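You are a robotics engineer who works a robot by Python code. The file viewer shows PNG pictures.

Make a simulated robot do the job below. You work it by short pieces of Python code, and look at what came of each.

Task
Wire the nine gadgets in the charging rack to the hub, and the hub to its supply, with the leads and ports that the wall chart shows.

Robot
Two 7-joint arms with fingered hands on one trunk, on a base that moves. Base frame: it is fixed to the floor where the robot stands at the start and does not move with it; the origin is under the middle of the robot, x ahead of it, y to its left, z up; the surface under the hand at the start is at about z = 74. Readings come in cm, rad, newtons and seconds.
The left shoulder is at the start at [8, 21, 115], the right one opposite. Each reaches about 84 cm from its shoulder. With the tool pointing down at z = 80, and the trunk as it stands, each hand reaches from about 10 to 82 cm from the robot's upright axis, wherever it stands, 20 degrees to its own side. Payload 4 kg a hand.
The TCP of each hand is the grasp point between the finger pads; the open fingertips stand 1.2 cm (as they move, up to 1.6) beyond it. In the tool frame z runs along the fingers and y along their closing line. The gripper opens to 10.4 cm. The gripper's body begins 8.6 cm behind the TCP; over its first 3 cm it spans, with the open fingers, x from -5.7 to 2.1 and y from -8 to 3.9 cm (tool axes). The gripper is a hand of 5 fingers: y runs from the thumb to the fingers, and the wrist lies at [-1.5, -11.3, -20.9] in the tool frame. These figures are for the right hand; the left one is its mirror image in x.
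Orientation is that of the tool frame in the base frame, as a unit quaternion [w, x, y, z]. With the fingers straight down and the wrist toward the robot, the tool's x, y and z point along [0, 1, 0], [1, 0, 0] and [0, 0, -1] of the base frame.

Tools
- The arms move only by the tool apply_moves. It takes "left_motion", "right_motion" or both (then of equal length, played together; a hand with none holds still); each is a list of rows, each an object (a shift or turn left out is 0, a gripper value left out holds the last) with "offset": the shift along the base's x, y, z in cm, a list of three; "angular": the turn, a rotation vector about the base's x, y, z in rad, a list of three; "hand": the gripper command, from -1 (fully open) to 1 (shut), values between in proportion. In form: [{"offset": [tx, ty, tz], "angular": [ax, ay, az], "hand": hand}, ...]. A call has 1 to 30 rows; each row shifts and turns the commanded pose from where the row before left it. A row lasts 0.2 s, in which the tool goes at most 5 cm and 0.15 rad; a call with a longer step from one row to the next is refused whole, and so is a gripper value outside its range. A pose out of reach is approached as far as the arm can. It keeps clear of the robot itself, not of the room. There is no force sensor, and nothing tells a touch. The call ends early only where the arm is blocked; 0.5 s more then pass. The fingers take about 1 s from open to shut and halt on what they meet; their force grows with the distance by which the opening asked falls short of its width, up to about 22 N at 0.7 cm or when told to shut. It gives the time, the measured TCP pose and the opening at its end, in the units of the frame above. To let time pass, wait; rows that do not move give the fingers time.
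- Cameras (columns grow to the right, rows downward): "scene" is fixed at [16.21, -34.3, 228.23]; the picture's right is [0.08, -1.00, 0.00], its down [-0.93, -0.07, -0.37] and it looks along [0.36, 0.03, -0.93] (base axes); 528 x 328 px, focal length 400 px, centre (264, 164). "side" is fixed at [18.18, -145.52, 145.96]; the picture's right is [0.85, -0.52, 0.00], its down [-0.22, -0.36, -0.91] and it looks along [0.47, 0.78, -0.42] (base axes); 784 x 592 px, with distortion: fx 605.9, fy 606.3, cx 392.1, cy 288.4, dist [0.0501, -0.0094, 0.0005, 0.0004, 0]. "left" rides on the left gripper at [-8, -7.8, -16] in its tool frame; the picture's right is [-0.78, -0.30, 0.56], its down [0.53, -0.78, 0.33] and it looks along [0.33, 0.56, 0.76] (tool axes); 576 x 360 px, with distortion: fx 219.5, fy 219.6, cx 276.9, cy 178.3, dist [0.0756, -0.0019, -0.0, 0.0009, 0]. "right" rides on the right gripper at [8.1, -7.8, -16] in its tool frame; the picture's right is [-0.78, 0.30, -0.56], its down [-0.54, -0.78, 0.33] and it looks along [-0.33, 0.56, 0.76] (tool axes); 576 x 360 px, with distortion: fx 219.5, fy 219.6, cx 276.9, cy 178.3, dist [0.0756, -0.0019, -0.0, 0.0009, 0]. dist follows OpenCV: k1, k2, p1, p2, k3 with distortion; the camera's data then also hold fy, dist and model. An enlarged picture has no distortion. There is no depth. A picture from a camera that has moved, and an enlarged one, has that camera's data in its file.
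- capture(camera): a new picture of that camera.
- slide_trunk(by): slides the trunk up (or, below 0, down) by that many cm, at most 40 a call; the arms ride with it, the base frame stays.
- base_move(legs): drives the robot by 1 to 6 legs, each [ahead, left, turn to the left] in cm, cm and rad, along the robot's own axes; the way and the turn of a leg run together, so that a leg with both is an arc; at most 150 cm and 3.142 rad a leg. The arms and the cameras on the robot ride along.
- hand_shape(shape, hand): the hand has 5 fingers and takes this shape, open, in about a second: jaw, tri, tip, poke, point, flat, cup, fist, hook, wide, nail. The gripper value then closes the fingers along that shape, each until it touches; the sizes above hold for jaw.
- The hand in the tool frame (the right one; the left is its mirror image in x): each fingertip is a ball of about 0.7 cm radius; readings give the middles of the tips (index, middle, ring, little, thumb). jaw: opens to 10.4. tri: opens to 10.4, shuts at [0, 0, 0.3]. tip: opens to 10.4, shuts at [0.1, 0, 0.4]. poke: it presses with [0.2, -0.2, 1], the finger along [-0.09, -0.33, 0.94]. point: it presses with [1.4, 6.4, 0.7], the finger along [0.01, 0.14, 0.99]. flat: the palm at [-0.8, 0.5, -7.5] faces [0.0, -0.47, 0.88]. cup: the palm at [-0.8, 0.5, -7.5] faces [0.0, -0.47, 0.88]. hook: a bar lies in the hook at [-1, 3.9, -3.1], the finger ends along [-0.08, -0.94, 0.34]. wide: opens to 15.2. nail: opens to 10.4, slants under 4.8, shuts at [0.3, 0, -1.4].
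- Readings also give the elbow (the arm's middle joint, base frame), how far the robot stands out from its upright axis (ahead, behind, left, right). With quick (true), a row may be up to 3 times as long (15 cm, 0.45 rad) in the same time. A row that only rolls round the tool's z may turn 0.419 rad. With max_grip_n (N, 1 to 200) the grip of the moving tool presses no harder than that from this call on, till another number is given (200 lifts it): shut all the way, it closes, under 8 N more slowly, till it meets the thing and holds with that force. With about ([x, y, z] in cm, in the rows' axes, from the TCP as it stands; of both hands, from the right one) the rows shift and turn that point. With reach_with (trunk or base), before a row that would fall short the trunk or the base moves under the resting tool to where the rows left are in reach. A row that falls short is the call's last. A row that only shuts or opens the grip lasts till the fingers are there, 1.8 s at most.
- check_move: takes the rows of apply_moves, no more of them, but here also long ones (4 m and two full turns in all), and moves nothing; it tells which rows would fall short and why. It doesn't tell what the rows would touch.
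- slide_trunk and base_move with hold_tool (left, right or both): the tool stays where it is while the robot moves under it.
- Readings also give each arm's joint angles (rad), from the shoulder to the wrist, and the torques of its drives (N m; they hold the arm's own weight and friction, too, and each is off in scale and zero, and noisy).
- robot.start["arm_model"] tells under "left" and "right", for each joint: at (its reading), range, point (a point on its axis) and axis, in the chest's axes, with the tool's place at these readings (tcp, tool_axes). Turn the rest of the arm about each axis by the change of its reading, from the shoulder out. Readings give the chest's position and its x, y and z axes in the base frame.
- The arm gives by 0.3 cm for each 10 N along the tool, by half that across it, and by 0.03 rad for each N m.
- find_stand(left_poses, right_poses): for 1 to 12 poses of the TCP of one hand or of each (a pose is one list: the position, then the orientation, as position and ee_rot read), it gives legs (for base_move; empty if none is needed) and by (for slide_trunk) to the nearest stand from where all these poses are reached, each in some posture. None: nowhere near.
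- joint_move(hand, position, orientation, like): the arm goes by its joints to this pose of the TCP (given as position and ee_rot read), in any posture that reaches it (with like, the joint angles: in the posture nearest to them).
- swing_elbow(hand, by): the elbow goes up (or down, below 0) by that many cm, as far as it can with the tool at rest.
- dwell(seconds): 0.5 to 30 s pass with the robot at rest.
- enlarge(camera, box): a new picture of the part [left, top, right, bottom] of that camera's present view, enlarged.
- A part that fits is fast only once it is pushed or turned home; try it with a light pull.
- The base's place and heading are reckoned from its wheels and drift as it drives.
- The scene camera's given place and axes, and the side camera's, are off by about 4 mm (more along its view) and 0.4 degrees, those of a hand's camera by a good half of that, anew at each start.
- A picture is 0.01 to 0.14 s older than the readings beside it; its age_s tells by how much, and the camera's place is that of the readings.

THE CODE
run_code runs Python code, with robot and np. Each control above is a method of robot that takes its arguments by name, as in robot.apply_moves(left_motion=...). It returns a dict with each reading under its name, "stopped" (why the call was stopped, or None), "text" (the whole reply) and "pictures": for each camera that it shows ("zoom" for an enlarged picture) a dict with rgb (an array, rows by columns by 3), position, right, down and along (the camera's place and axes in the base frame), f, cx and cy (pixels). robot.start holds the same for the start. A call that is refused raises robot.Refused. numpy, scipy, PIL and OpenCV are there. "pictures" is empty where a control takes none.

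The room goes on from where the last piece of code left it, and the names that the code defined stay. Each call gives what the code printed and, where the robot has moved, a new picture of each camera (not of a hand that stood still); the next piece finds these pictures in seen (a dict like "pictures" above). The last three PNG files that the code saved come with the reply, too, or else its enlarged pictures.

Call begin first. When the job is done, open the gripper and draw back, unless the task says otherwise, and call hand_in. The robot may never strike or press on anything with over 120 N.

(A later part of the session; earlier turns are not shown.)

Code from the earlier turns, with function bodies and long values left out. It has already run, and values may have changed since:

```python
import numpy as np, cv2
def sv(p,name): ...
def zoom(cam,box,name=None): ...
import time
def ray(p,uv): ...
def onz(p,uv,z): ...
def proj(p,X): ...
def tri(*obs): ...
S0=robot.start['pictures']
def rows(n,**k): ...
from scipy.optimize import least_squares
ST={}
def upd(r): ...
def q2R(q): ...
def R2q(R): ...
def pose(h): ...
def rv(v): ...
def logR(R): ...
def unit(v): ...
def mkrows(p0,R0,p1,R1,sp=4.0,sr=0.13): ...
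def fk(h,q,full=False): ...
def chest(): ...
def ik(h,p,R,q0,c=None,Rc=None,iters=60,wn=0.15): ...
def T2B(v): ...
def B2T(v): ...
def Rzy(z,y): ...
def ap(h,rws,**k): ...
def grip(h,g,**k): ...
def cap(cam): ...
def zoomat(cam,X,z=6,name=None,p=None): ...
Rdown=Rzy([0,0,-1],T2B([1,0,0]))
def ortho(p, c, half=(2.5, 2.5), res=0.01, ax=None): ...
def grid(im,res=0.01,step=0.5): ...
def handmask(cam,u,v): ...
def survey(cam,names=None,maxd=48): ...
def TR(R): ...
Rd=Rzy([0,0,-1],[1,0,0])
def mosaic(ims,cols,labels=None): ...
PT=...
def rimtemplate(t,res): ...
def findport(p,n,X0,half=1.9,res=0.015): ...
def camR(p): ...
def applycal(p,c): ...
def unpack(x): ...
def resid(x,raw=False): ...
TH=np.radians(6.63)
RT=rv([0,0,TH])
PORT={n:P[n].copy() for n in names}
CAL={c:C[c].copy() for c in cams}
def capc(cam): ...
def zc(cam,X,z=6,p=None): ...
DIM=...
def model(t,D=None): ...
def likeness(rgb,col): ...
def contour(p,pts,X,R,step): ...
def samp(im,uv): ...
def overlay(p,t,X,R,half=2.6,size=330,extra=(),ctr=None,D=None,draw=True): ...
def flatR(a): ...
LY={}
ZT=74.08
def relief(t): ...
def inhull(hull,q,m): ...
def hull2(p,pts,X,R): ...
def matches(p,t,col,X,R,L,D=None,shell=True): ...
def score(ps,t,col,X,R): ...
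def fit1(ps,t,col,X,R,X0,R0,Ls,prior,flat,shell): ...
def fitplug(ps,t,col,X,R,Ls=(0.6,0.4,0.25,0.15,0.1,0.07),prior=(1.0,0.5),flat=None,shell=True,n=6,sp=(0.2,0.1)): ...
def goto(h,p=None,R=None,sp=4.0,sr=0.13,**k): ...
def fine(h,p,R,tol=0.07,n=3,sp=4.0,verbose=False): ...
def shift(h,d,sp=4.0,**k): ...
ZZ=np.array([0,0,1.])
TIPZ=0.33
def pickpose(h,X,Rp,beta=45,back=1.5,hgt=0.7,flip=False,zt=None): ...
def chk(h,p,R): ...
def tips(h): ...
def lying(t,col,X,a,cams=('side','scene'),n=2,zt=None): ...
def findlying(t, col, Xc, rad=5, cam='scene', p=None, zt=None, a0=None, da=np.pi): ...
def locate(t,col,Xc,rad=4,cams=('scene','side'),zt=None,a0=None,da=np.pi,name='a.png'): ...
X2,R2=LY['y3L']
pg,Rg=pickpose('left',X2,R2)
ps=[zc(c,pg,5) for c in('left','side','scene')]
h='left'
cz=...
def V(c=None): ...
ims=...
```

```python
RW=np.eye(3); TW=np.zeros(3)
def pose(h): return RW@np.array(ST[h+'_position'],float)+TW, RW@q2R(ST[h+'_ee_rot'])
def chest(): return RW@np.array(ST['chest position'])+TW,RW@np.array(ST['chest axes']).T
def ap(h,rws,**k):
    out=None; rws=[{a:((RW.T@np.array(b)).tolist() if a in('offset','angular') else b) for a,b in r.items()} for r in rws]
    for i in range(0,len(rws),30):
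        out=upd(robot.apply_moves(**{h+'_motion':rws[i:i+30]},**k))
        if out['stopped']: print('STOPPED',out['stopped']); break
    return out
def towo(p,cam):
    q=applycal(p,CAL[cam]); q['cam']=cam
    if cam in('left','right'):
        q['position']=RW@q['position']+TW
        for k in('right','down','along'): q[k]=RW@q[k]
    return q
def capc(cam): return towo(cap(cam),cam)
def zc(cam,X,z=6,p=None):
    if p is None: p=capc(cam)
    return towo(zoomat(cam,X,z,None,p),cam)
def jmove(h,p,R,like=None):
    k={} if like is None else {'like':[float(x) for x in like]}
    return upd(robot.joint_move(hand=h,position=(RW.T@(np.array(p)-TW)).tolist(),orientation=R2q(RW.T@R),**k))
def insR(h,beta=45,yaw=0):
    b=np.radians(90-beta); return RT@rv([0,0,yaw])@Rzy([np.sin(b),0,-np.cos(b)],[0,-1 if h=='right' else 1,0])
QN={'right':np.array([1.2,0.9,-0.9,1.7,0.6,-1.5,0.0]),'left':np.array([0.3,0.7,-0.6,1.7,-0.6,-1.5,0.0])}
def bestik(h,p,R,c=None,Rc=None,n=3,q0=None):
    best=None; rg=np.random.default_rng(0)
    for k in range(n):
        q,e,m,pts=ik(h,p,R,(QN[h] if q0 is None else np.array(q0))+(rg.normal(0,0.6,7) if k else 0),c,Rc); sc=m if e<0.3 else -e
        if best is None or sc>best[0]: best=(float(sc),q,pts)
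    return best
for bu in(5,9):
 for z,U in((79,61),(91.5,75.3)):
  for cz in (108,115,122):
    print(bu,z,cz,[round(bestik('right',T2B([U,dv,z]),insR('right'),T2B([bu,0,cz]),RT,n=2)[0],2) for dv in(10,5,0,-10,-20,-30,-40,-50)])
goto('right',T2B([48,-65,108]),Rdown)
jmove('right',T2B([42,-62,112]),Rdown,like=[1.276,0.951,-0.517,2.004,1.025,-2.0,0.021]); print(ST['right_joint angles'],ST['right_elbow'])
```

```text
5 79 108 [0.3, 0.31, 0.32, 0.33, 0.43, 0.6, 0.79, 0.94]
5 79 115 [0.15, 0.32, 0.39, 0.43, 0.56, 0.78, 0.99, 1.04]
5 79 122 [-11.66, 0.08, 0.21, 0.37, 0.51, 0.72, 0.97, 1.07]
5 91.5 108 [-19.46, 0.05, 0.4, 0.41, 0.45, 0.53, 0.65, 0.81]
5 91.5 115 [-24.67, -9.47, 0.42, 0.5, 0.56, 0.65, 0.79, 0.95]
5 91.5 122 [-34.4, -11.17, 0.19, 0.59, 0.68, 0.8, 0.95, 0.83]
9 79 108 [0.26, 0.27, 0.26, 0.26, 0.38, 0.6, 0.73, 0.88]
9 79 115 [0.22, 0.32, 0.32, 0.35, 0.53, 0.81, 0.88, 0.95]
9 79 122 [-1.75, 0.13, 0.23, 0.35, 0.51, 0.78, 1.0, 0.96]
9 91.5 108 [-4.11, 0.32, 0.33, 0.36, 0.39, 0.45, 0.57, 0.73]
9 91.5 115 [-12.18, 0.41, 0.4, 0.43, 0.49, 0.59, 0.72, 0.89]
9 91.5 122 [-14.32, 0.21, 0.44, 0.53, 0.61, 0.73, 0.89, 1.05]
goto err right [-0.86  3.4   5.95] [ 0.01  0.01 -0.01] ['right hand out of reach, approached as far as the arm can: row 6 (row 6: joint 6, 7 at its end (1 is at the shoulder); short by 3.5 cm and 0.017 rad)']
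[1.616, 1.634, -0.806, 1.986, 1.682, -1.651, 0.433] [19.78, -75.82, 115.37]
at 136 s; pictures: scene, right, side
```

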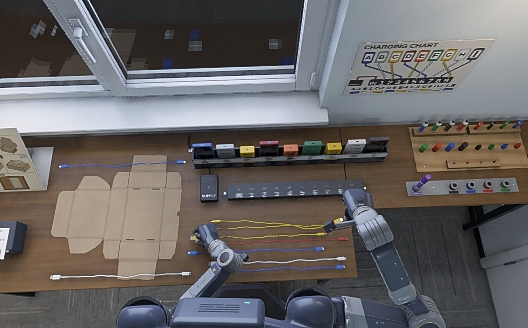

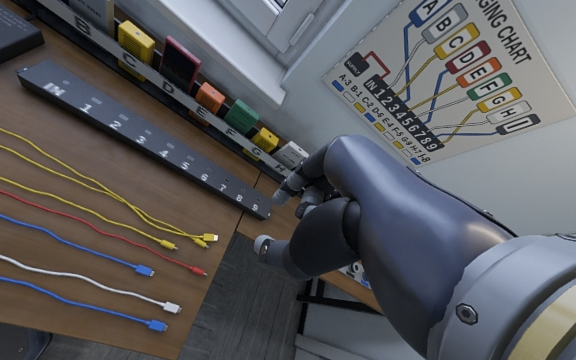

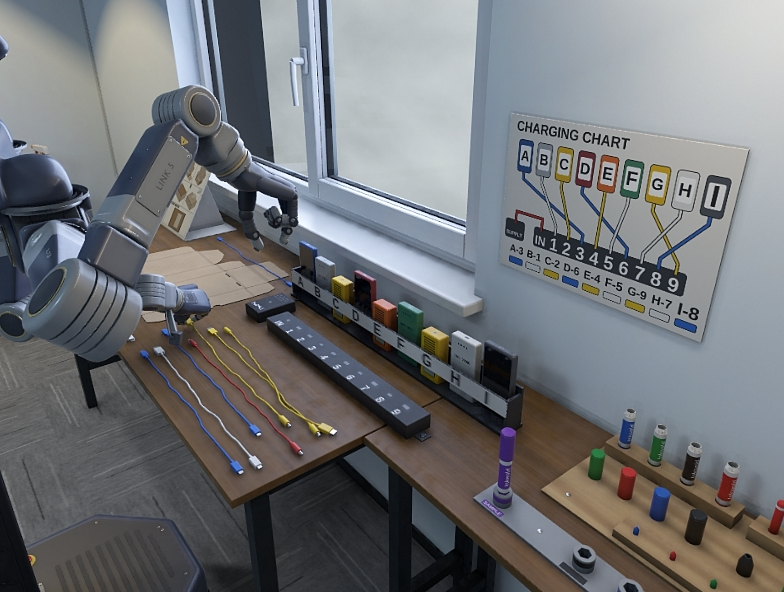

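```python
s0=towo(S0['side'],'side'); c0=towo(S0['scene'],'scene'); s1=capc('side')
for z in(20,25,30,35): print(z,[onz(s0,uv,z)[:2] for uv in[(62,467),(128,478),(150,540)]],[onz(c0,uv,z)[:2] for uv in[(165,298),(215,298),(232,320)]])
print('corner',B2T(onz(s1,(238,501),ZT)),'leg foot far',B2T(onz(s1,(90,407),0)))
for u in(246,271):
  o,d=ray(s1,(u,505)); o=B2T(o); d=B2T(d); print([ (o+d*(U-o[0])/d[0]).round(1) for U in(27,29,31,33)])
zoom('side',[0,380,420,592],'a.png')
r=robot.find_stand(left_poses=[list(PORT['2']+[0,0,3])+R2q(insR('left'))]); print(r['text'])
```

```text
20 [array([ 8.99, 30.65]), array([24.64, 15.01]), array([ 25.22, -12.26])] [array([24.08, 14.68]), array([25.91, -9.88]), array([ 16.49, -19.28])]
25 [array([ 9.31, 23.65]), array([24.34,  8.63]), array([ 24.9 , -17.55])] [array([23.86, 13.49]), array([ 25.65, -10.47]), array([ 16.46, -19.65])]
30 [array([ 9.64, 16.66]), array([24.05,  2.26]), array([ 24.58, -22.84])] [array([23.64, 12.3 ]), array([ 25.4 , -11.07]), array([ 16.42, -20.02])]
35 [array([9.97, 9.66]), array([23.75, -4.12]), array([ 24.26, -28.14])] [array([23.43, 11.12]), array([ 25.14, -11.66]), array([ 16.39, -20.39])]
corner [ 27.06 -72.53  74.08] leg foot far [31.09 88.61  0.  ]
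[array([ 27. , -75.9,  75.8]), array([ 29. , -70.6,  70.6]), array([ 31. , -65.3,  65.4]), array([ 33. , -60. ,  60.1])]
[array([ 27. , -85.3,  82.9]), array([ 29. , -80.7,  78.2]), array([ 31. , -76.1,  73.5]), array([ 33. , -71.5,  68.8])]
legs: [[7.5, -7.5, 0.0]]
by: -10.0
at 136 s; pictures: scene, side, a.png
```

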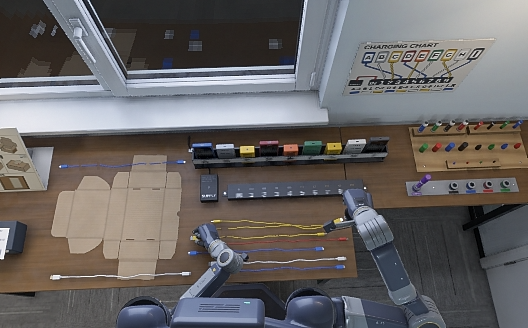

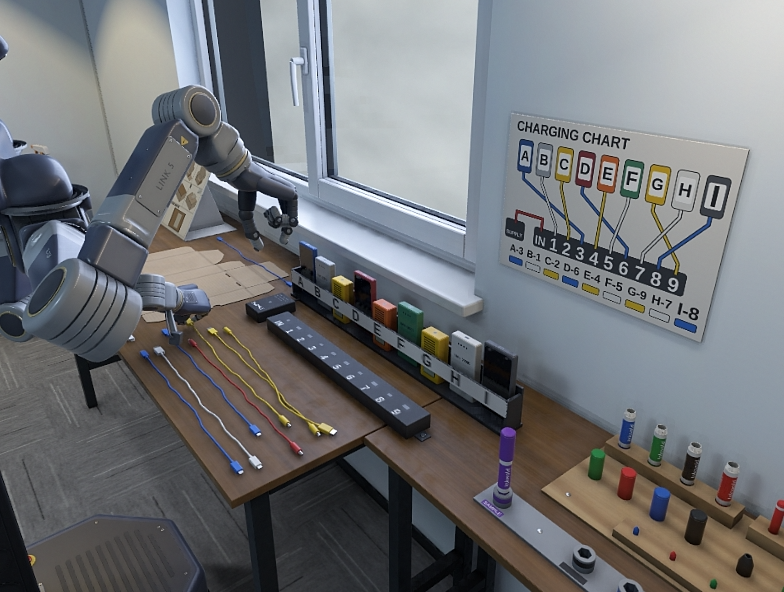

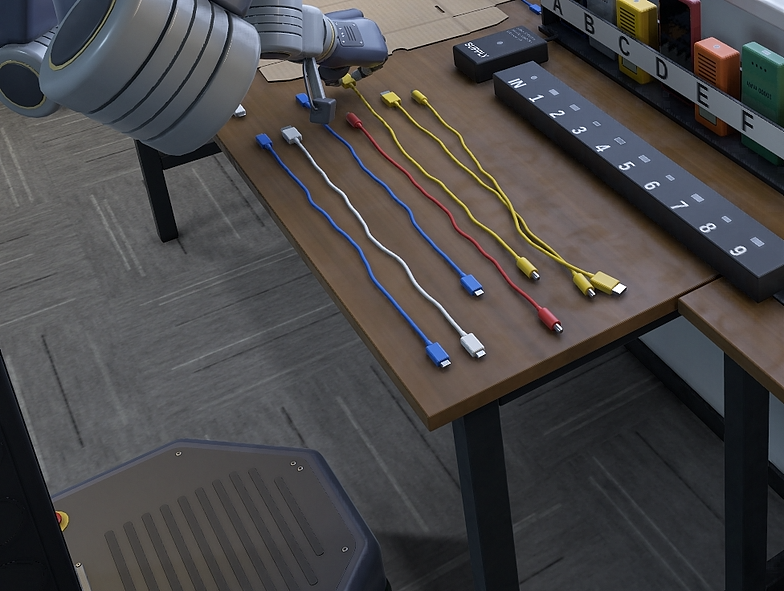

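```python
def basepose():
    x,y,a=ST['robot x, y, heading']; p=B2T(RW@np.array([x,y,0])+TW); return p[0],p[1],a+np.arctan2(RW[1,0],RW[0,0])-TH
USED=set()
def reloc(cams=('right','left'),maxd=75,apply=True,nmax=7):
    global RW,TW
    ob=[]
    for cam in cams:
        p=capc(cam); cand=[]
        for n,X in PORT.items():
            d=X-p['position']; u,v=proj(p,X)
            if n in USED or d@p['along']<3 or np.linalg.norm(d)>maxd or -unit(d)[2]<0.35 or handmask(cam,u,v) or not(20<u<556 and 15<v<345): continue
            cand.append(n)
        if len(cand)>nmax: cand=[cand[int(i)] for i in np.linspace(0,len(cand)-1,nmax)]
        for n in cand:
            q=zc(cam,PORT[n],6,p); X,uv,s=findport(q,n,PORT[n]); ob.append((cam,n,X,s))
    if len(ob)<2: print('reloc: too few',ob); return
    c=np.mean([o[2] for o in ob],0)
    f=lambda x:np.concatenate([((rv([0,0,x[2]])@(o[2]-c)+c+[x[0],x[1],0])-PORT[o[1]])[:2]/0.06 for o in ob]+[[x[2]/0.01]])
    d0=np.median([PORT[o[1]]-o[2] for o in ob],0)
    s=least_squares(f,[d0[0],d0[1],0],loss='cauchy'); Rz=rv([0,0,s.x[2]])
    print('reloc',s.x[:2],round(np.degrees(s.x[2]),2),[(o[0][0]+o[1],round(float(np.linalg.norm(e))*0.06,2)) for o,e in zip(ob,s.fun[:-1].reshape(-1,2))])
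    if apply: RW=Rz@RW; TW=Rz@(TW-c)+c+[s.x[0],s.x[1],0]
def basego(U,Vv,hold=None,yaw=0.0):
    u,v,a=basepose(); legs=[]
    loc=lambda du,dv:[float(np.cos(a)*du+np.sin(a)*dv),float(-np.sin(a)*du+np.cos(a)*dv),0.0]
    if U<u-1: legs=[loc(U-u,0),loc(0,Vv-v)]
    elif U>u+1: legs=[loc(0,Vv-v),loc(U-u,0)]
    else: legs=[loc(U-u,Vv-v)]
    if abs(yaw-a)>0.03: legs.append([0,0,float(yaw-a)])
    r=upd(robot.base_move(legs=legs,**({'hold_tool':hold} if hold else {})))
    print('base',np.round(basepose(),2),r['stopped'])
p1,R1=pose('left'); HX=R1.T@(LY['y3L'][0]+[0,0,p1[2]-pg[2]]-p1); HR=R1.T@LY['y3L'][1]
shift('left',[0,0,8],sp=2)
basego(0.5,-56,hold='left'); reloc(('right',)); print(B2T(pose('left')[0]),ST['left_opening'],ST['left_joint angles'])
```

```text
base [  0.43 -56.3    0.01] None
reloc [0.2  0.19] 0.11 [('r4', 0.05), ('r5', 0.02), ('r6', 0.01), ('r8', 0.02), ('r9', 0.03), ('rG', 0.02), ('rI', 0.03)]
[ 42.99 -12.39  84.87] 0.01 [0.922, 0.052, -0.56, 2.016, -0.312, -1.152, -0.661]
at 145 s; pictures: scene, right, left, side, 439_zoom.png, 440_zoom.png, 441_zoom.png
```

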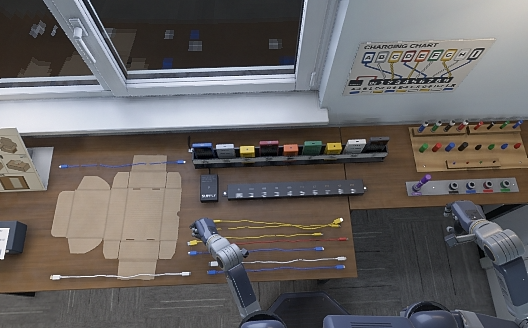

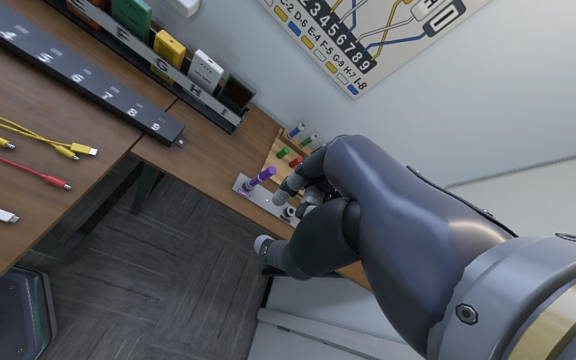

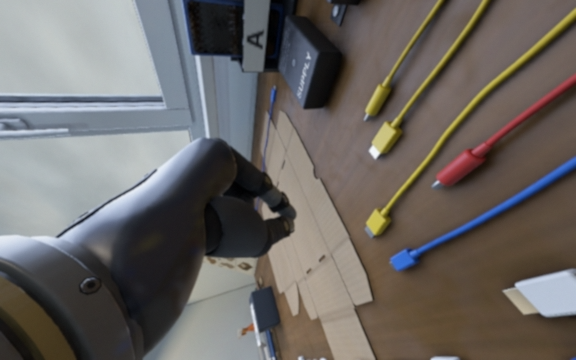

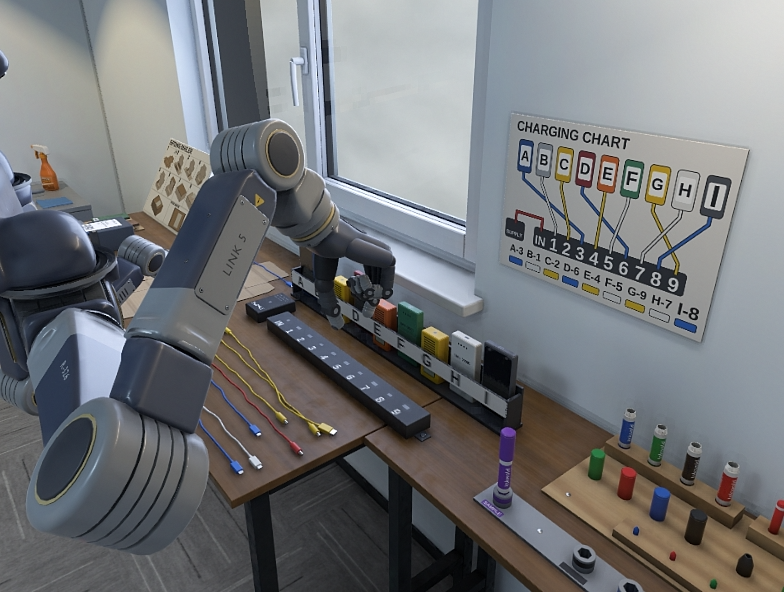

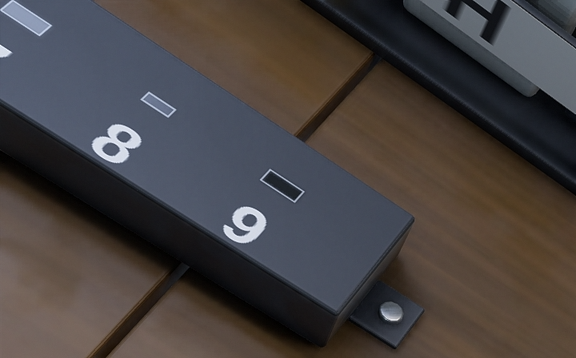

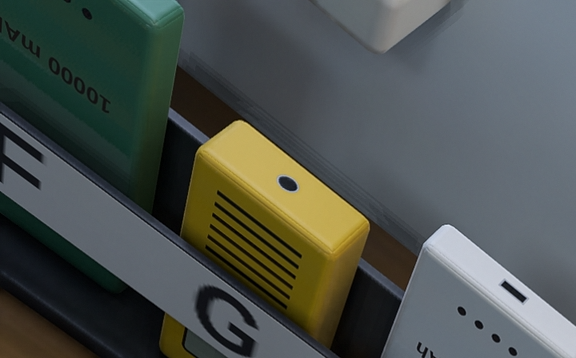

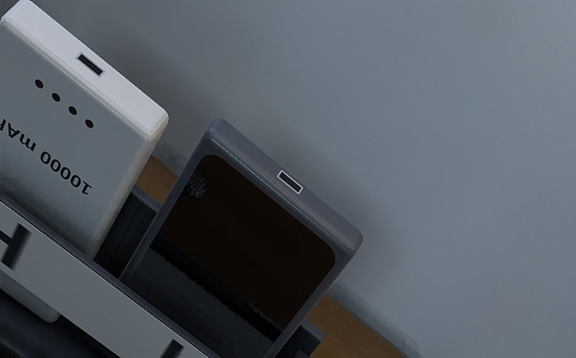

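```python
h='left'; grip(h,0.45)
goto(h,T2B([44,-4,85]),Rdown)
LY['y3L']=locate('A','yellow',T2B([42.5,-12,74]),rad=3,cams=('scene','left'))
```

```text
lying [41.55 -9.03 74.48] [-0.13  0.99 -0.  ] [  1. 115.]
coarse 1.03
at 148 s; pictures: scene, left, side, a.png
```

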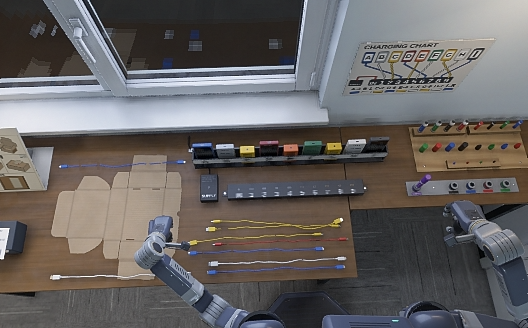

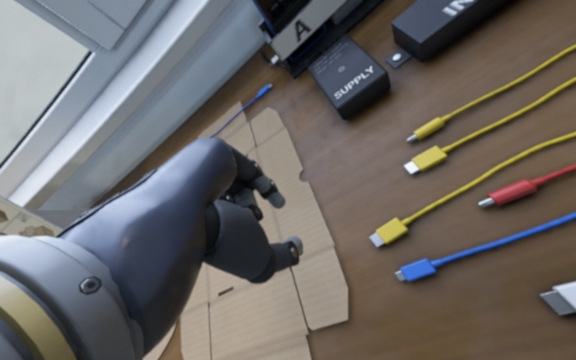

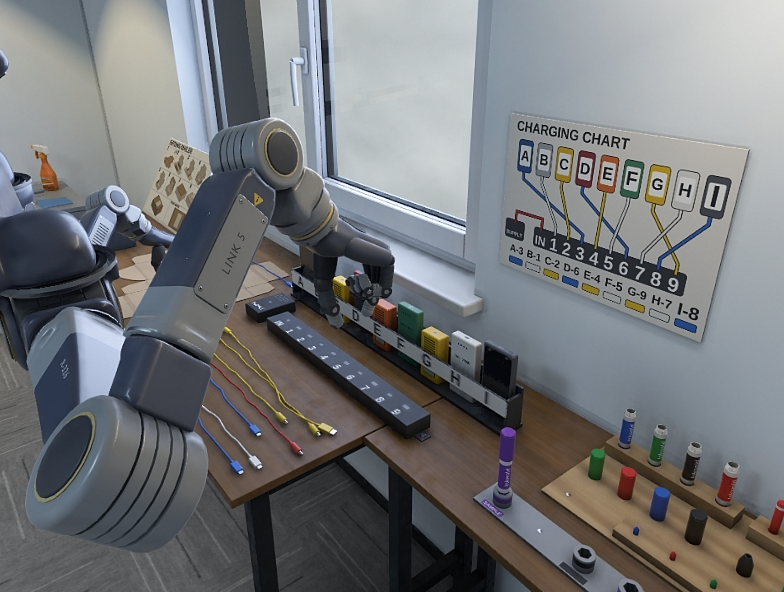

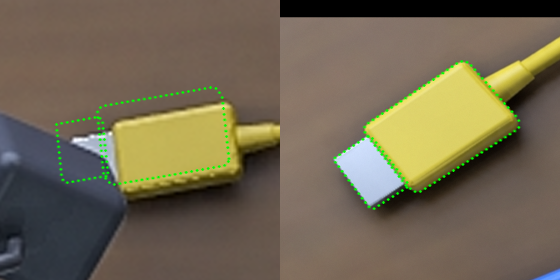

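```python
def HV(h,size=240,half=2.2,z=6): 
    p1,R1=pose(h); return overlay(zc(h,p1+R1@[0,0,0.4],z),'A',p1,R1,half=half,size=size,draw=False,ctr=p1+R1@[0,0,0.4])
X2,R2=LY['y3L']; pg,Rg=pickpose('left',X2,R2)
goto(h,pg+[0,0,6],Rg); fine(h,pg+[0,0,1.3],Rg,n=2)
q=zc(h,pg); X3,R3,info=fitplug([q],'A','yellow',X2,R2,prior=(0.15,0.02),n=2); print(B2T(X3-X2),info)
d=X3-X2; d-=R2[:,2]*(d@R2[:,2]); pg=pg+d
fine(h,pg+[0,0,0.6],Rg,n=1); dz=pose(h)[0][2]-pg[2]; shift(h,[0,0,-dz-0.55],sp=0.4)
print(B2T(pose(h)[0]-pg),ST[h+'_joint torques'])
ims=[HV(h)]
grip(h,1.0,max_grip_n=5); upd(robot.dwell(seconds=0.5)); ims+=[HV(h)]
for dz in(1.5,2,2,3,3,3,3,3):
    shift(h,[0,0,dz],sp=0.8); ims+=[HV(h)]; print(ST[h+'_opening'],ST[h+'_fingertips'][0],ST[h+'_fingertips'][4])
    if ST[h+'_opening']<0.4: break
sv(mosaic(ims,5),'a.png')
```

```text
[ 0.   -0.1  -0.07] [73.]
[ 0.25 -0.16  0.05] [-0.15, 0.25, -0.55, 1.75, 0.6, -0.79, 0.24]
1.76 [0.02, 1.55, 0.43] [0.03, -1.38, 0.19]
1.6 [-0.17, 1.47, 0.45] [0.03, -1.28, 0.17]
1.61 [-0.17, 1.47, 0.45] [0.03, -1.28, 0.17]
1.61 [-0.17, 1.47, 0.45] [0.03, -1.28, 0.17]
1.61 [-0.17, 1.47, 0.45] [0.03, -1.28, 0.17]
1.6 [-0.17, 1.47, 0.45] [0.03, -1.28, 0.17]
1.6 [-0.17, 1.47, 0.45] [0.03, -1.28, 0.17]
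1.6 [-0.17, 1.47, 0.45] [0.03, -1.28, 0.17]
at 165 s; pictures: scene, left, side, a.png
```

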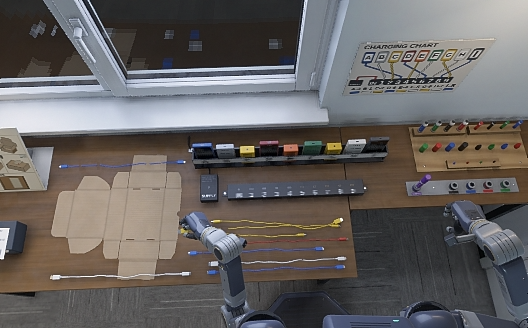

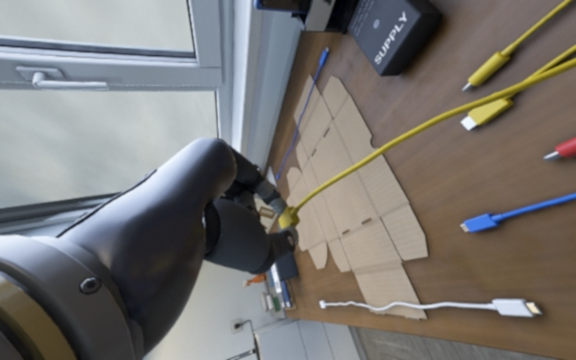

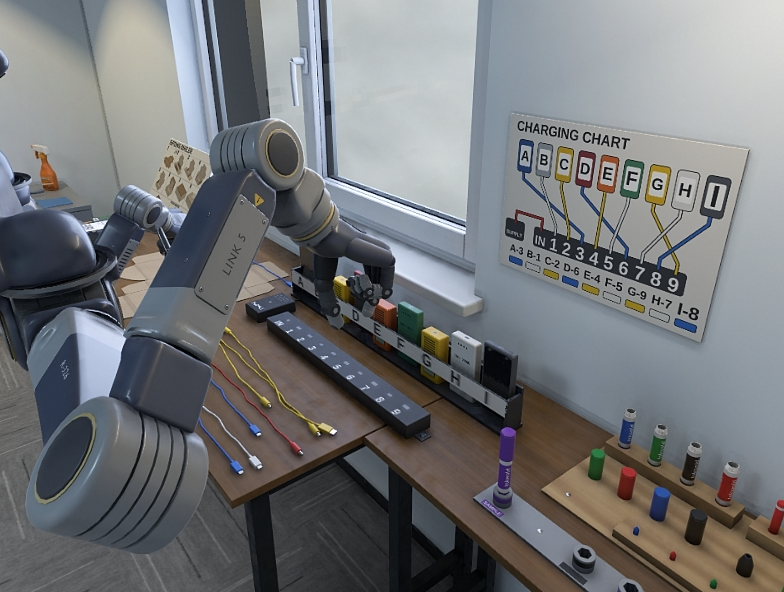

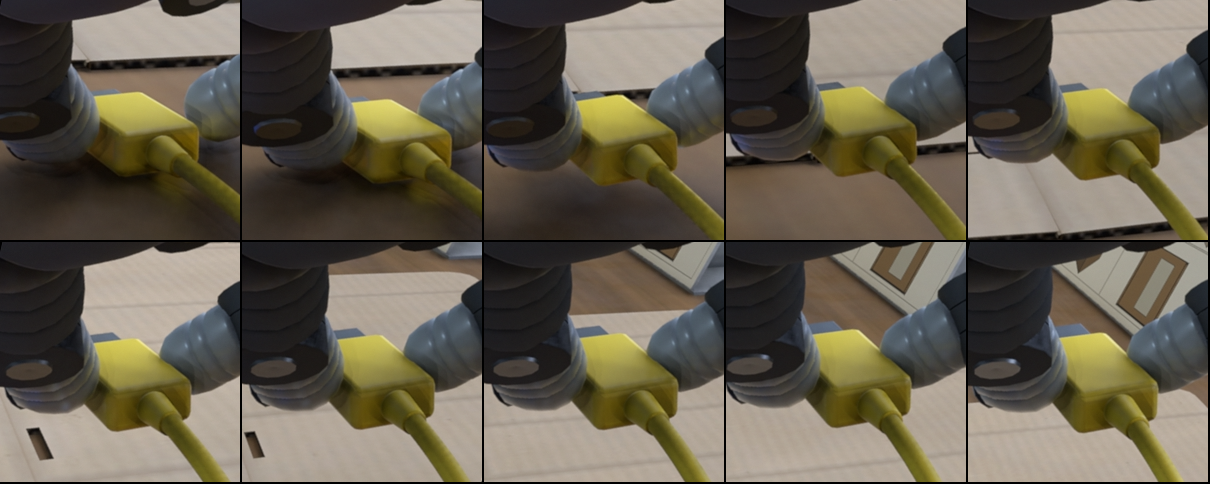

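```python
HX=Rg.T@(X2+d-pg); HR=Rg.T@R2; print(HX,HR)
def plugtarget(h,HR,port):
    # plug axes when seated: axis down, width along the row, sign nearest the usual hand pose
    Rn=insR(h)@HR; x=T2B([0,1,0])*np.sign(Rn[:,0]@T2B([0,1,0])); z=-ZZ
    return np.c_[x,np.cross(z,x),z]
Rp=plugtarget(h,HR,'2'); Rh=Rp@HR.T; ph=PORT['2']-Rh@HX
print(chk(h,ph+T2B([-8,6,15]),Rh))
goto(h,ph+T2B([-8,6,15]),Rh,sp=1.5,sr=0.08); print(ST[h+'_opening']); ims=[HV(h)]
goto(h,ph+[0,0,4],Rh,sp=1.5); print(ST[h+'_opening'],ST[h+'_joint angles'],ST[h+'_elbow']); ims+=[HV(h)]
CT={}
for c in('left','right'):
    q=capc(c); p1,R1=pose(c); CT[c]=(R1.T@(q['position']-p1),R1.T@camR(q))
def spheres(h,p,R,pts=None):
    m=1 if h=='right' else -1
    S=[(p+R@np.array([a*m,b,c]),r) for a,b,c,r in[(0,0,0,2.5),(-2,1.5,-5,4),(0,-4,-6,2.5),(-2,-2,-11,4.5),(8.1,-7.8,-16.5,3),(-1.5,-7,-16,4.5),(-1.5,-11.3,-20.9,5.5)]]
    if pts is not None: S+=[(pts[3]*f+pts[5]*(1-f),5.5+1.5*(f>0.9)) for f in(0.33,0.66,1)]
    return S
def envclear(S):
    m=99
    for c,r in S:
        U,Vv,Z=B2T(c)
        for U0,Z0 in((26,75.5),(55,84),(70,95),(80,200)):
            m=min(m,np.hypot(max(U0-U,0),max(Z-Z0,0))-r)
    return m
def armS(h):
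    c,Rc=chest(); pts=(Rc@fk(h,ST[h+'_joint angles'],True)[2].T).T+c; return spheres(h,*pose(h),pts)
def observer(h,X,cpos,N=300,others=None,q0=None):
    rg=np.random.default_rng(2); cand=[]; oth=others or armS('left' if h=='right' else 'right'); p0,R0=pose(h)
    for i in range(N):
        c=np.array(cpos)+rg.normal(0,2,3); d=unit(X-c); u=rg.uniform(50,240) if h=='right' else rg.uniform(330,520); v=rg.uniform(40,320)
        if rg.random()<0.3: u=rg.uniform(100,450); v=rg.uniform(35,105)
        dl=CT[h][1]@unit([(u-277)/219.5,(v-178)/219.5,1]); ax=np.cross(dl,d)
        R=rv(d*rg.uniform(0,2*np.pi))@rv(unit(ax)*np.arctan2(np.linalg.norm(ax),dl@d)); p=c-R@CT[h][0]
        S=spheres(h,p,R); m=min(envclear(S),min(np.linalg.norm(a-b)-r1-r2 for a,r1 in S for b,r2 in oth)-2)
        if m>2: cand.append((np.linalg.norm(logR(R@(RT@rv([0,-0.5,0])@Rd).T)),p,R,m,c))
    cand.sort(key=lambda x:x[0]); out=[]
    for an,p,R,m,c in cand[:25]:
        sc,q,pts=bestik(h,p,R,n=1,q0=q0); m=min(m,envclear(spheres(h,p,R,pts)))
        if sc>0.15 and m>2: out.append((min(sc,0.6)+min(m,6)*0.03-0.1*an-0.03*np.linalg.norm(c-cpos),p,R,q,m,sc))
    out.sort(key=lambda x:-x[0]); return out
ob=observer('right',PORT['2']+[0,0,1],PORT['2']+T2B([-9,-30,13]),N=1500)
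for o in ob[:4]: print(B2T(o[1]),(RT.T@o[2])[:,2],(RT.T@o[2])[:,1],o[3],o[4:])
sv(np.hstack(ims),'a.png')
```

```text
[0.85 0.   1.6 ] [[ 0.    0.71  0.71]
 [-1.    0.    0.  ]
 [-0.   -0.71  0.71]]
every row is in reach
1.6
1.6 [-0.051, 0.454, -0.463, 1.424, -0.728, -1.525, 2.257] [23.63, -32.56, 87.32]
[ 62.59 -51.47  94.32] [ 0.35  0.86 -0.38] [-0.21  0.47  0.86] [ 0.02  0.81 -0.14  0.7   1.91 -1.35 -2.04] (np.float64(3.571560691092893), 0.6528981028355292)
[ 64.65 -53.58  94.44] [ 0.66  0.62 -0.42] [-0.36  0.75  0.55] [ 0.21  0.75 -0.47  1.03  1.8  -1.06 -2.21] (np.float64(2.854915167566631), 0.7959109636142032)
[ 64.04 -52.01  95.78] [ 0.38  0.85 -0.36] [-0.22  0.46  0.86] [ 0.01  0.85 -0.11  0.67  1.9  -1.35 -2.06] (np.float64(3.5067266474898444), 0.6328493606568942)
[ 65.24 -55.    94.02] [ 0.76  0.55 -0.35] [-0.39  0.82  0.42] [ 0.26  0.71 -0.52  1.1   1.77 -0.99 -2.36] (np.float64(2.262495908947912), 0.6452783802600779)
at 173 s; pictures: scene, left, side, a.png
```

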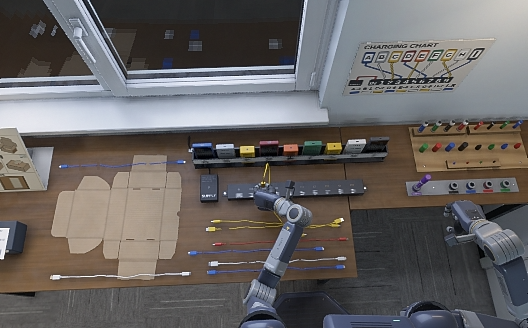

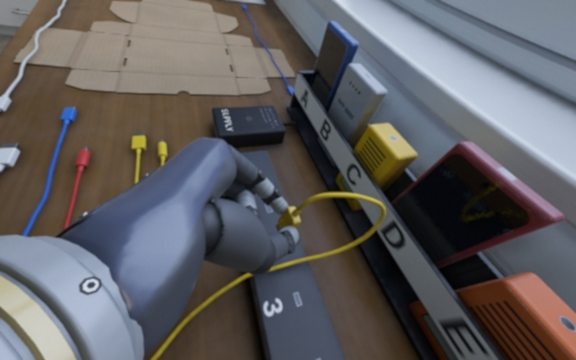

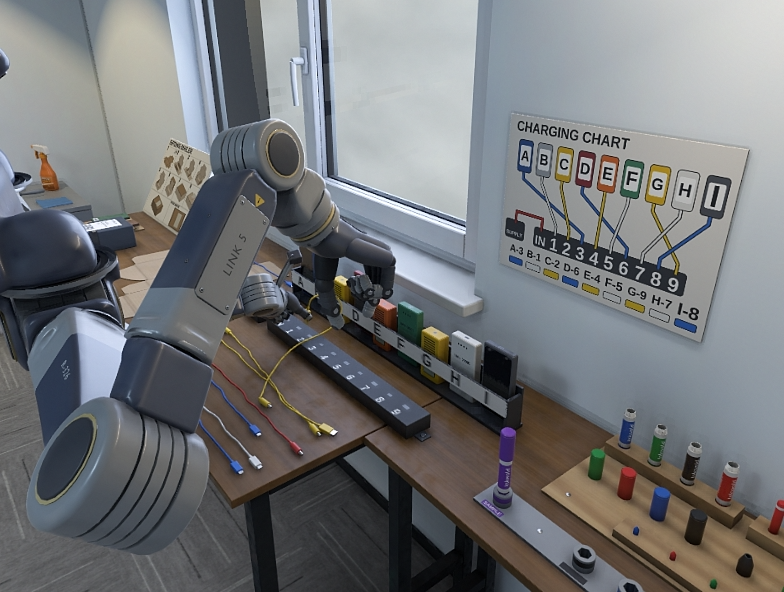

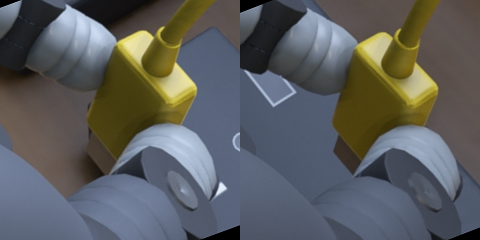

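```python
ob=observer('right',PORT['2']+[0,0,1],PORT['2']+T2B([-10,-38,15]),N=1500)
for o in ob[:3]: print(B2T(o[1]),(RT.T@o[2])[:,2],(RT.T@o[2])[:,1],o[3],o[4:])
o=ob[0]; via=o[1]+T2B([-8,-10,8]); print(chk('right',via,o[2]))
goto('right',via,o[2]); goto('right',o[1],o[2]); print(ST['right_joint angles'],ST['right_elbow'])
p1,R1=pose(h); Xe,Re=p1+R1@HX,R1@HR
ps=[zc(c,Xe,6) for c in('left','right','side','scene')]
sv(np.hstack([overlay(p,'A',Xe,Re,half=3,size=300) for p in ps]),'a.png')
```

```text
[ 63.22 -65.09  97.83] [ 0.55  0.77 -0.32] [-0.25  0.52  0.82] [ 0.34  0.74 -0.24  0.92  1.96 -1.4  -2.04] (np.float64(4.847834930863239), 0.6056050033143934)
[ 65.1  -63.79  96.66] [ 0.53  0.77 -0.36] [-0.19  0.52  0.83] [ 0.28  0.78 -0.2   0.84  1.92 -1.36 -2.02] (np.float64(2.677808256795392), 0.6427769981106712)
[ 62.83 -61.62  92.33] [ 0.39  0.71 -0.58] [-0.08  0.65  0.75] [ 0.36  0.78 -0.46  0.91  1.86 -1.3  -1.82] (np.float64(3.695152975335806), 0.7059610103331049)
every row is in reach
[0.557, 0.806, -0.726, 0.946, 2.309, -1.258, -2.131] [35.7, -85.69, 93.0]
at 178 s; pictures: scene, right, left, side, a.png
```

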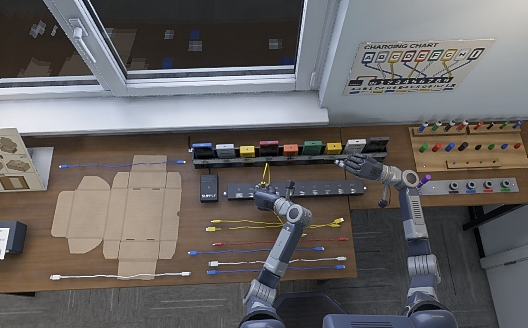

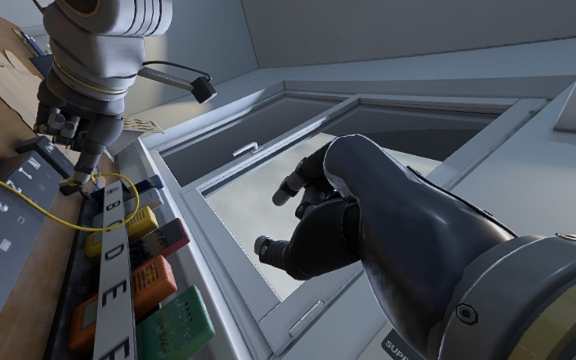

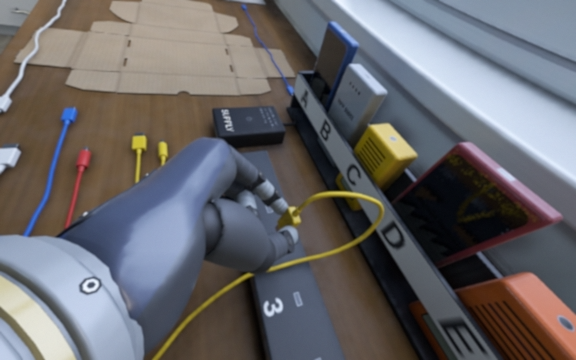

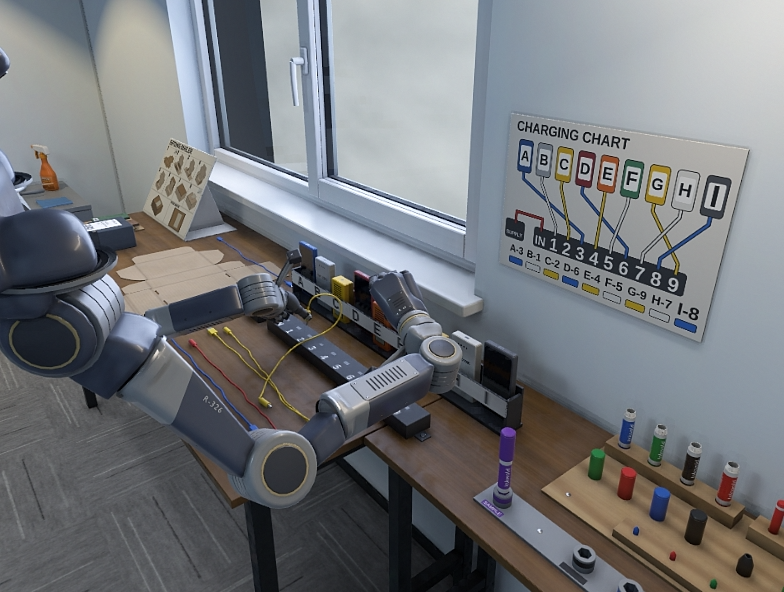

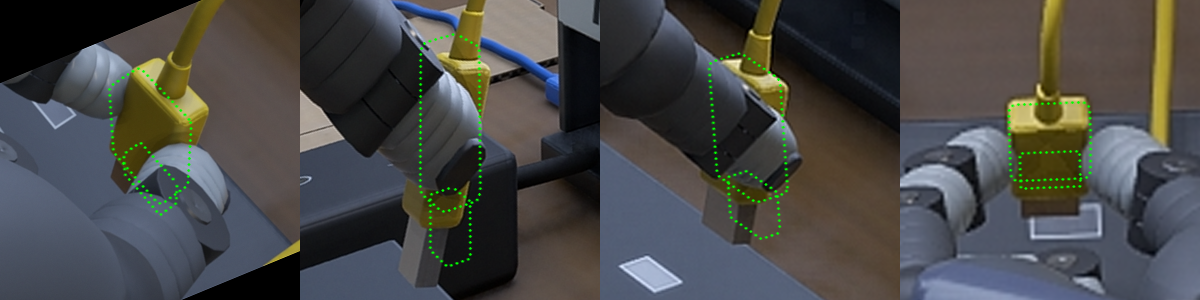

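```python
def viewcorr(cam,p,port,k=2,thr=130):
    X=PORT[port]; cand=sorted([n for n in PORT if n not in USED],key=lambda n:np.linalg.norm(PORT[n]-X)); out=[]
    for n in cand[:5]:
        u,v=proj(p,PORT[n]); d=PORT[n]-p['position']
        if d@p['along']<3 or not(8<u<568 and 8<v<352) or -unit(d)[2]<0.12: continue
        if cam in('left','right') and (u>300 if cam=='right' else u<255) and v>135: continue
        q=zc(cam,PORT[n],6,p); Y,uv,s=findport(q,n,PORT[n],half=1.25+0.25/max(-unit(d)[2],0.25)); e=PORT[n]-Y; r=unit(d); e-=r*(e@r)
        if s>thr and np.linalg.norm(e)<0.7: out.append((n,e,s))
        if len(out)>=k: break
    return out
def views(Xe,port,h,cams,verbose=True):
    ps=[]
    for c in cams:
        p=capc(c); dist=np.linalg.norm(Xe-p['position'])
        q=zc(c,Xe+[0,0,0.6],6 if dist>24 else 4,p)
        if c in('left','right'):
            o=viewcorr(c,p,port)
            if verbose: print(' ',c,[(n,B2T(e).round(2).tolist(),int(s)) for n,e,s in o])
            if o:
                w=np.array([s/(3+np.linalg.norm(PORT[n]-PORT[port])) for n,e,s in o]); q['position']=q['position']+(w@np.array([e for n,e,s in o]))/w.sum()
            else: q['nocorr']=True
        ps.append(q)
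    return ps
def fitheld(ps,h,t,col,Xe,Re,piv=(0,)):
    p1,R1=pose(h); c=p1+R1@[0,0,TIPZ]; best=None
    for a in piv:
        Q=rv(R1[:,1]*np.radians(a)); X,R,s=fitplug(ps,t,col,c+Q@(Xe-c),Q@Re,Ls=(0.4,0.3,0.2,0.13,0.1,0.07),prior=(0.4,0.25),n=3 if len(piv)>1 else 5,sp=(0.12,0.07))
        if best is None or s.sum()>best[2].sum(): best=(X,R,s)
    return best
def report(t,X,R,port):
    tip=X+R[:,2]*DIM[t]['sl']; a=B2T(R[:,2]); x=B2T(R[:,0])
    print('tip-port',B2T(tip-PORT[port]),'tilt(U,V)',np.degrees(a[:2]).round(1),'yaw',round(float(np.degrees(np.arctan(-x[0]/x[1]))),1) if t!='B' else '')
def portpts(n):
    hx,hy={'A':(0.71,0.325),'C':(0.515,0.22),'B':(0.36,0.36)}[PT[n]]
    return [PORT[n]+T2B([a*hy,b*hx,0]) for a,b in ([(1,1),(1,-1),(-1,1),(-1,-1)] if PT[n]!='B' else [(1,0),(-1,0),(0,1),(0,-1)])]
t0=time.time()
ps=views(Xe,'2',h,('left','right','side','scene'))
X,R,s=fitheld(ps,h,'A','yellow',Xe,Re,piv=(-20,-10,0,10,20)); print(s,time.time()-t0); report('A',X,R,'2')
sv(np.hstack([overlay(p,'A',X,R,half=2.8,size=300,extra=portpts('2')) for p in ps]),'a.png')
```

```text
left [('3', [-0.3, -0.06, -0.09], 169)]
  right [('3', [-0.01, 0.09, 0.2], 223), ('1', [-0.03, 0.08, 0.2], 201)]
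[42. 52. 40. 38.] 18.93484354019165
tip-port [-0.75  0.3   3.16] tilt(U,V) [-14.7   0.2] yaw -0.9
at 178 s; pictures: a.png
```

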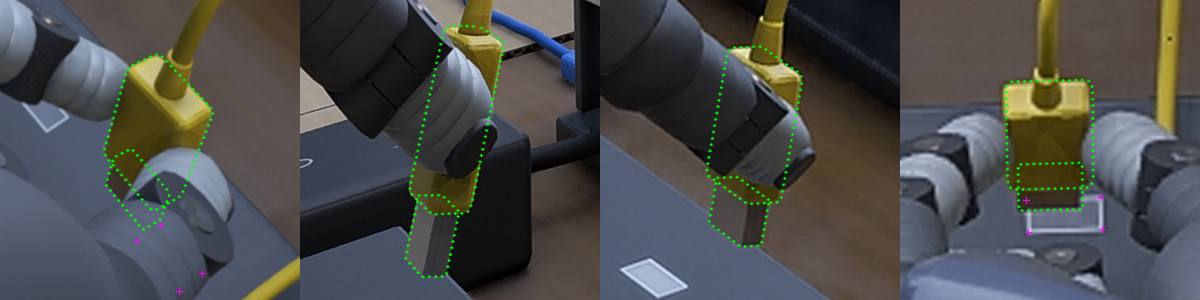

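```python
J={}  # the job in hand
def setheld(X,R):
    p1,R1=pose(J['h']); J['HX']=R1.T@(X-p1); J['HR']=R1.T@R; J['X']=X; J['R']=R
def est():
    p1,R1=pose(J['h']); return p1+R1@J['HX'],R1@J['HR']
def lean():
    return round(float(np.degrees(np.arccos(-pose(J['h'])[1][2,2]))),1)
def align(hgt,tilt=0.0,rot=True,sp=1.0,off=(0,0)):
    h,t=J['h'],J['t']; X,R=est(); p1,R1=pose(h); tip=X+R[:,2]*DIM[t]['sl']
    z=T2B([np.sin(np.radians(tilt)),0,-np.cos(np.radians(tilt))])
    if not rot: Q=np.eye(3)
    elif t=='B':
        ax=np.cross(R[:,2],z); Q=rv(unit(ax)*np.arcsin(min(1,np.linalg.norm(ax))))
    else:
        x=T2B([0,1,0])*np.sign(R[:,0]@T2B([0,1,0])); Q=np.c_[x,np.cross(z,x),z]@R.T
    tgt=PORT[J['port']]+T2B([off[0],off[1],hgt])
    goto(h,tgt+Q@(p1-tip),Q@R1,sp=sp,sr=0.06)
def meas(cams=None,piv=(0,),name='a.png',verbose=False):
    h,t=J['h'],J['t']; Xe,Re=est(); ps=views(Xe,J['port'],h,cams or J['cams'],verbose)
    X,R,s=fitheld(ps,h,t,J['col'],Xe,Re,piv); setheld(X,R); J['ps']=ps; J['s']=s
    print(s,['nocorr' for p in ps if p.get('nocorr')],'lean',lean(),'open',ST[h+'_opening'],end=' '); report(t,X,R,J['port'])
    im=np.hstack([overlay(p,t,X,R,half=2.5,size=280,extra=portpts(J['port']),ctr=X-R[:,2]*0.4) for p in ps])
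    if name: sv(im,name)
    return im
J.update(h='left',t='A',col='yellow',port='2',cams=('left','right','side','scene')); setheld(X,R)
align(1.0,tilt=-3); a=meas(verbose=True)
align(0.4,tilt=-3); b=meas(); sv(np.vstack([a,b]),'a.png')
```

```text
left [('3', [-0.29, -0.01, -0.14], 154)]
  right [('2', [-0.01, 0.07, 0.17], 150), ('3', [-0.01, 0.08, 0.18], 189)]
[40. 59. 44. 26.] [] lean 56.9 open 1.21 tip-port [0.04 0.03 1.12] tilt(U,V) [-3.5  0.6] yaw 0.0
[40. 69. 47. 20.] [] lean 57.2 open 1.21 tip-port [-0.08 -0.09  0.33] tilt(U,V) [-3.4 -1. ] yaw 1.9
at 181 s; pictures: scene, left, side, a.png
```

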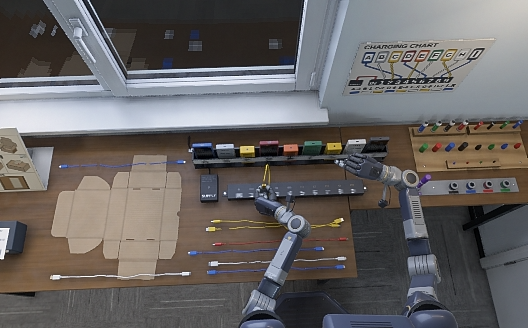

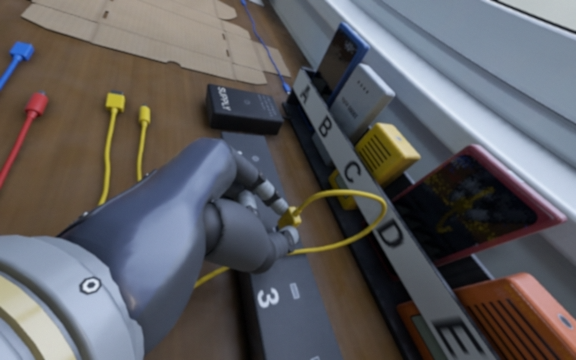

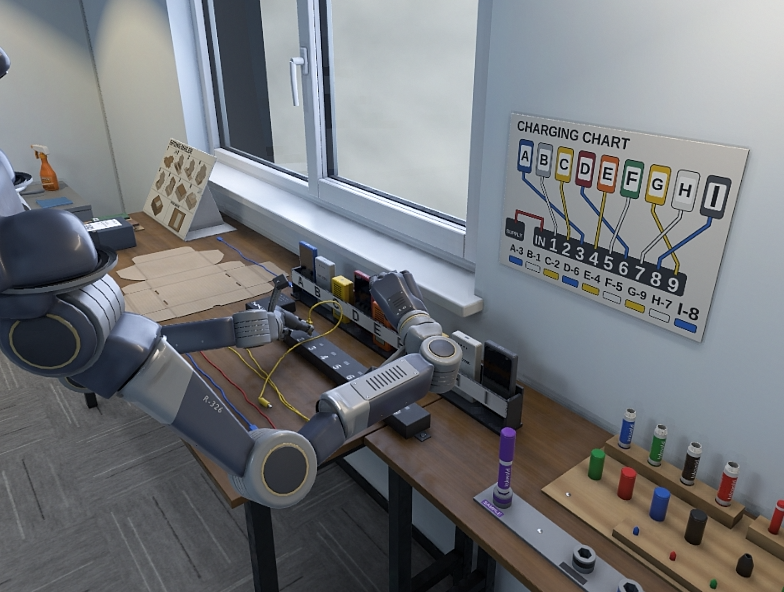

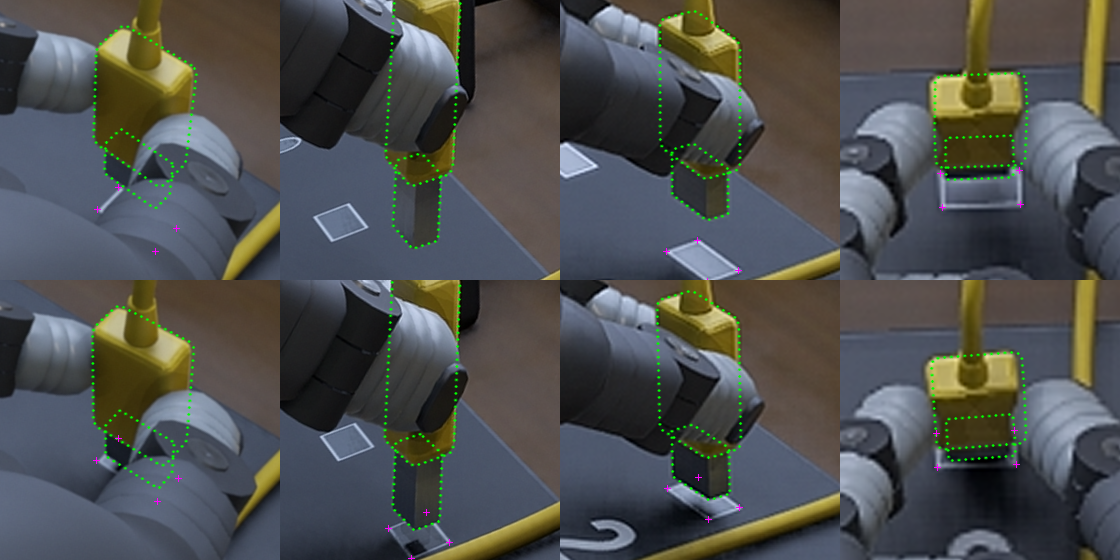

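```python
def st(): 
    h=J['h']; print('  tcp',B2T(pose(h)[0]-PORT[J['port']]),'tq',ST[h+'_joint torques'],'open',ST[h+'_opening'])
st(); shift(h,T2B([0.08,0.03,-0.15])); st(); shift(h,[0,0,-0.55],sp=0.2); st(); a=meas()
```

```text
tcp [-0.57  0.09  2.82] tq [-0.14, 9.34, 0.29, 5.88, -1.05, 0.19, -0.06] open 1.21
  tcp [-0.46  0.06  2.71] tq [0.14, 8.42, 0.26, 5.57, -1.14, 0.28, 0.0] open 1.2
  tcp [-0.33  0.13  2.15] tq [-0.29, 8.41, 0.06, 4.83, -0.71, 0.24, -0.08] open 1.19
[42. 73. 31. 22.] [] lean 57.3 open 1.19 tip-port [-0.01 -0.06 -0.13] tilt(U,V) [-7.6 -2.8] yaw 5.4
at 182 s; pictures: scene, left, side, a.png
```

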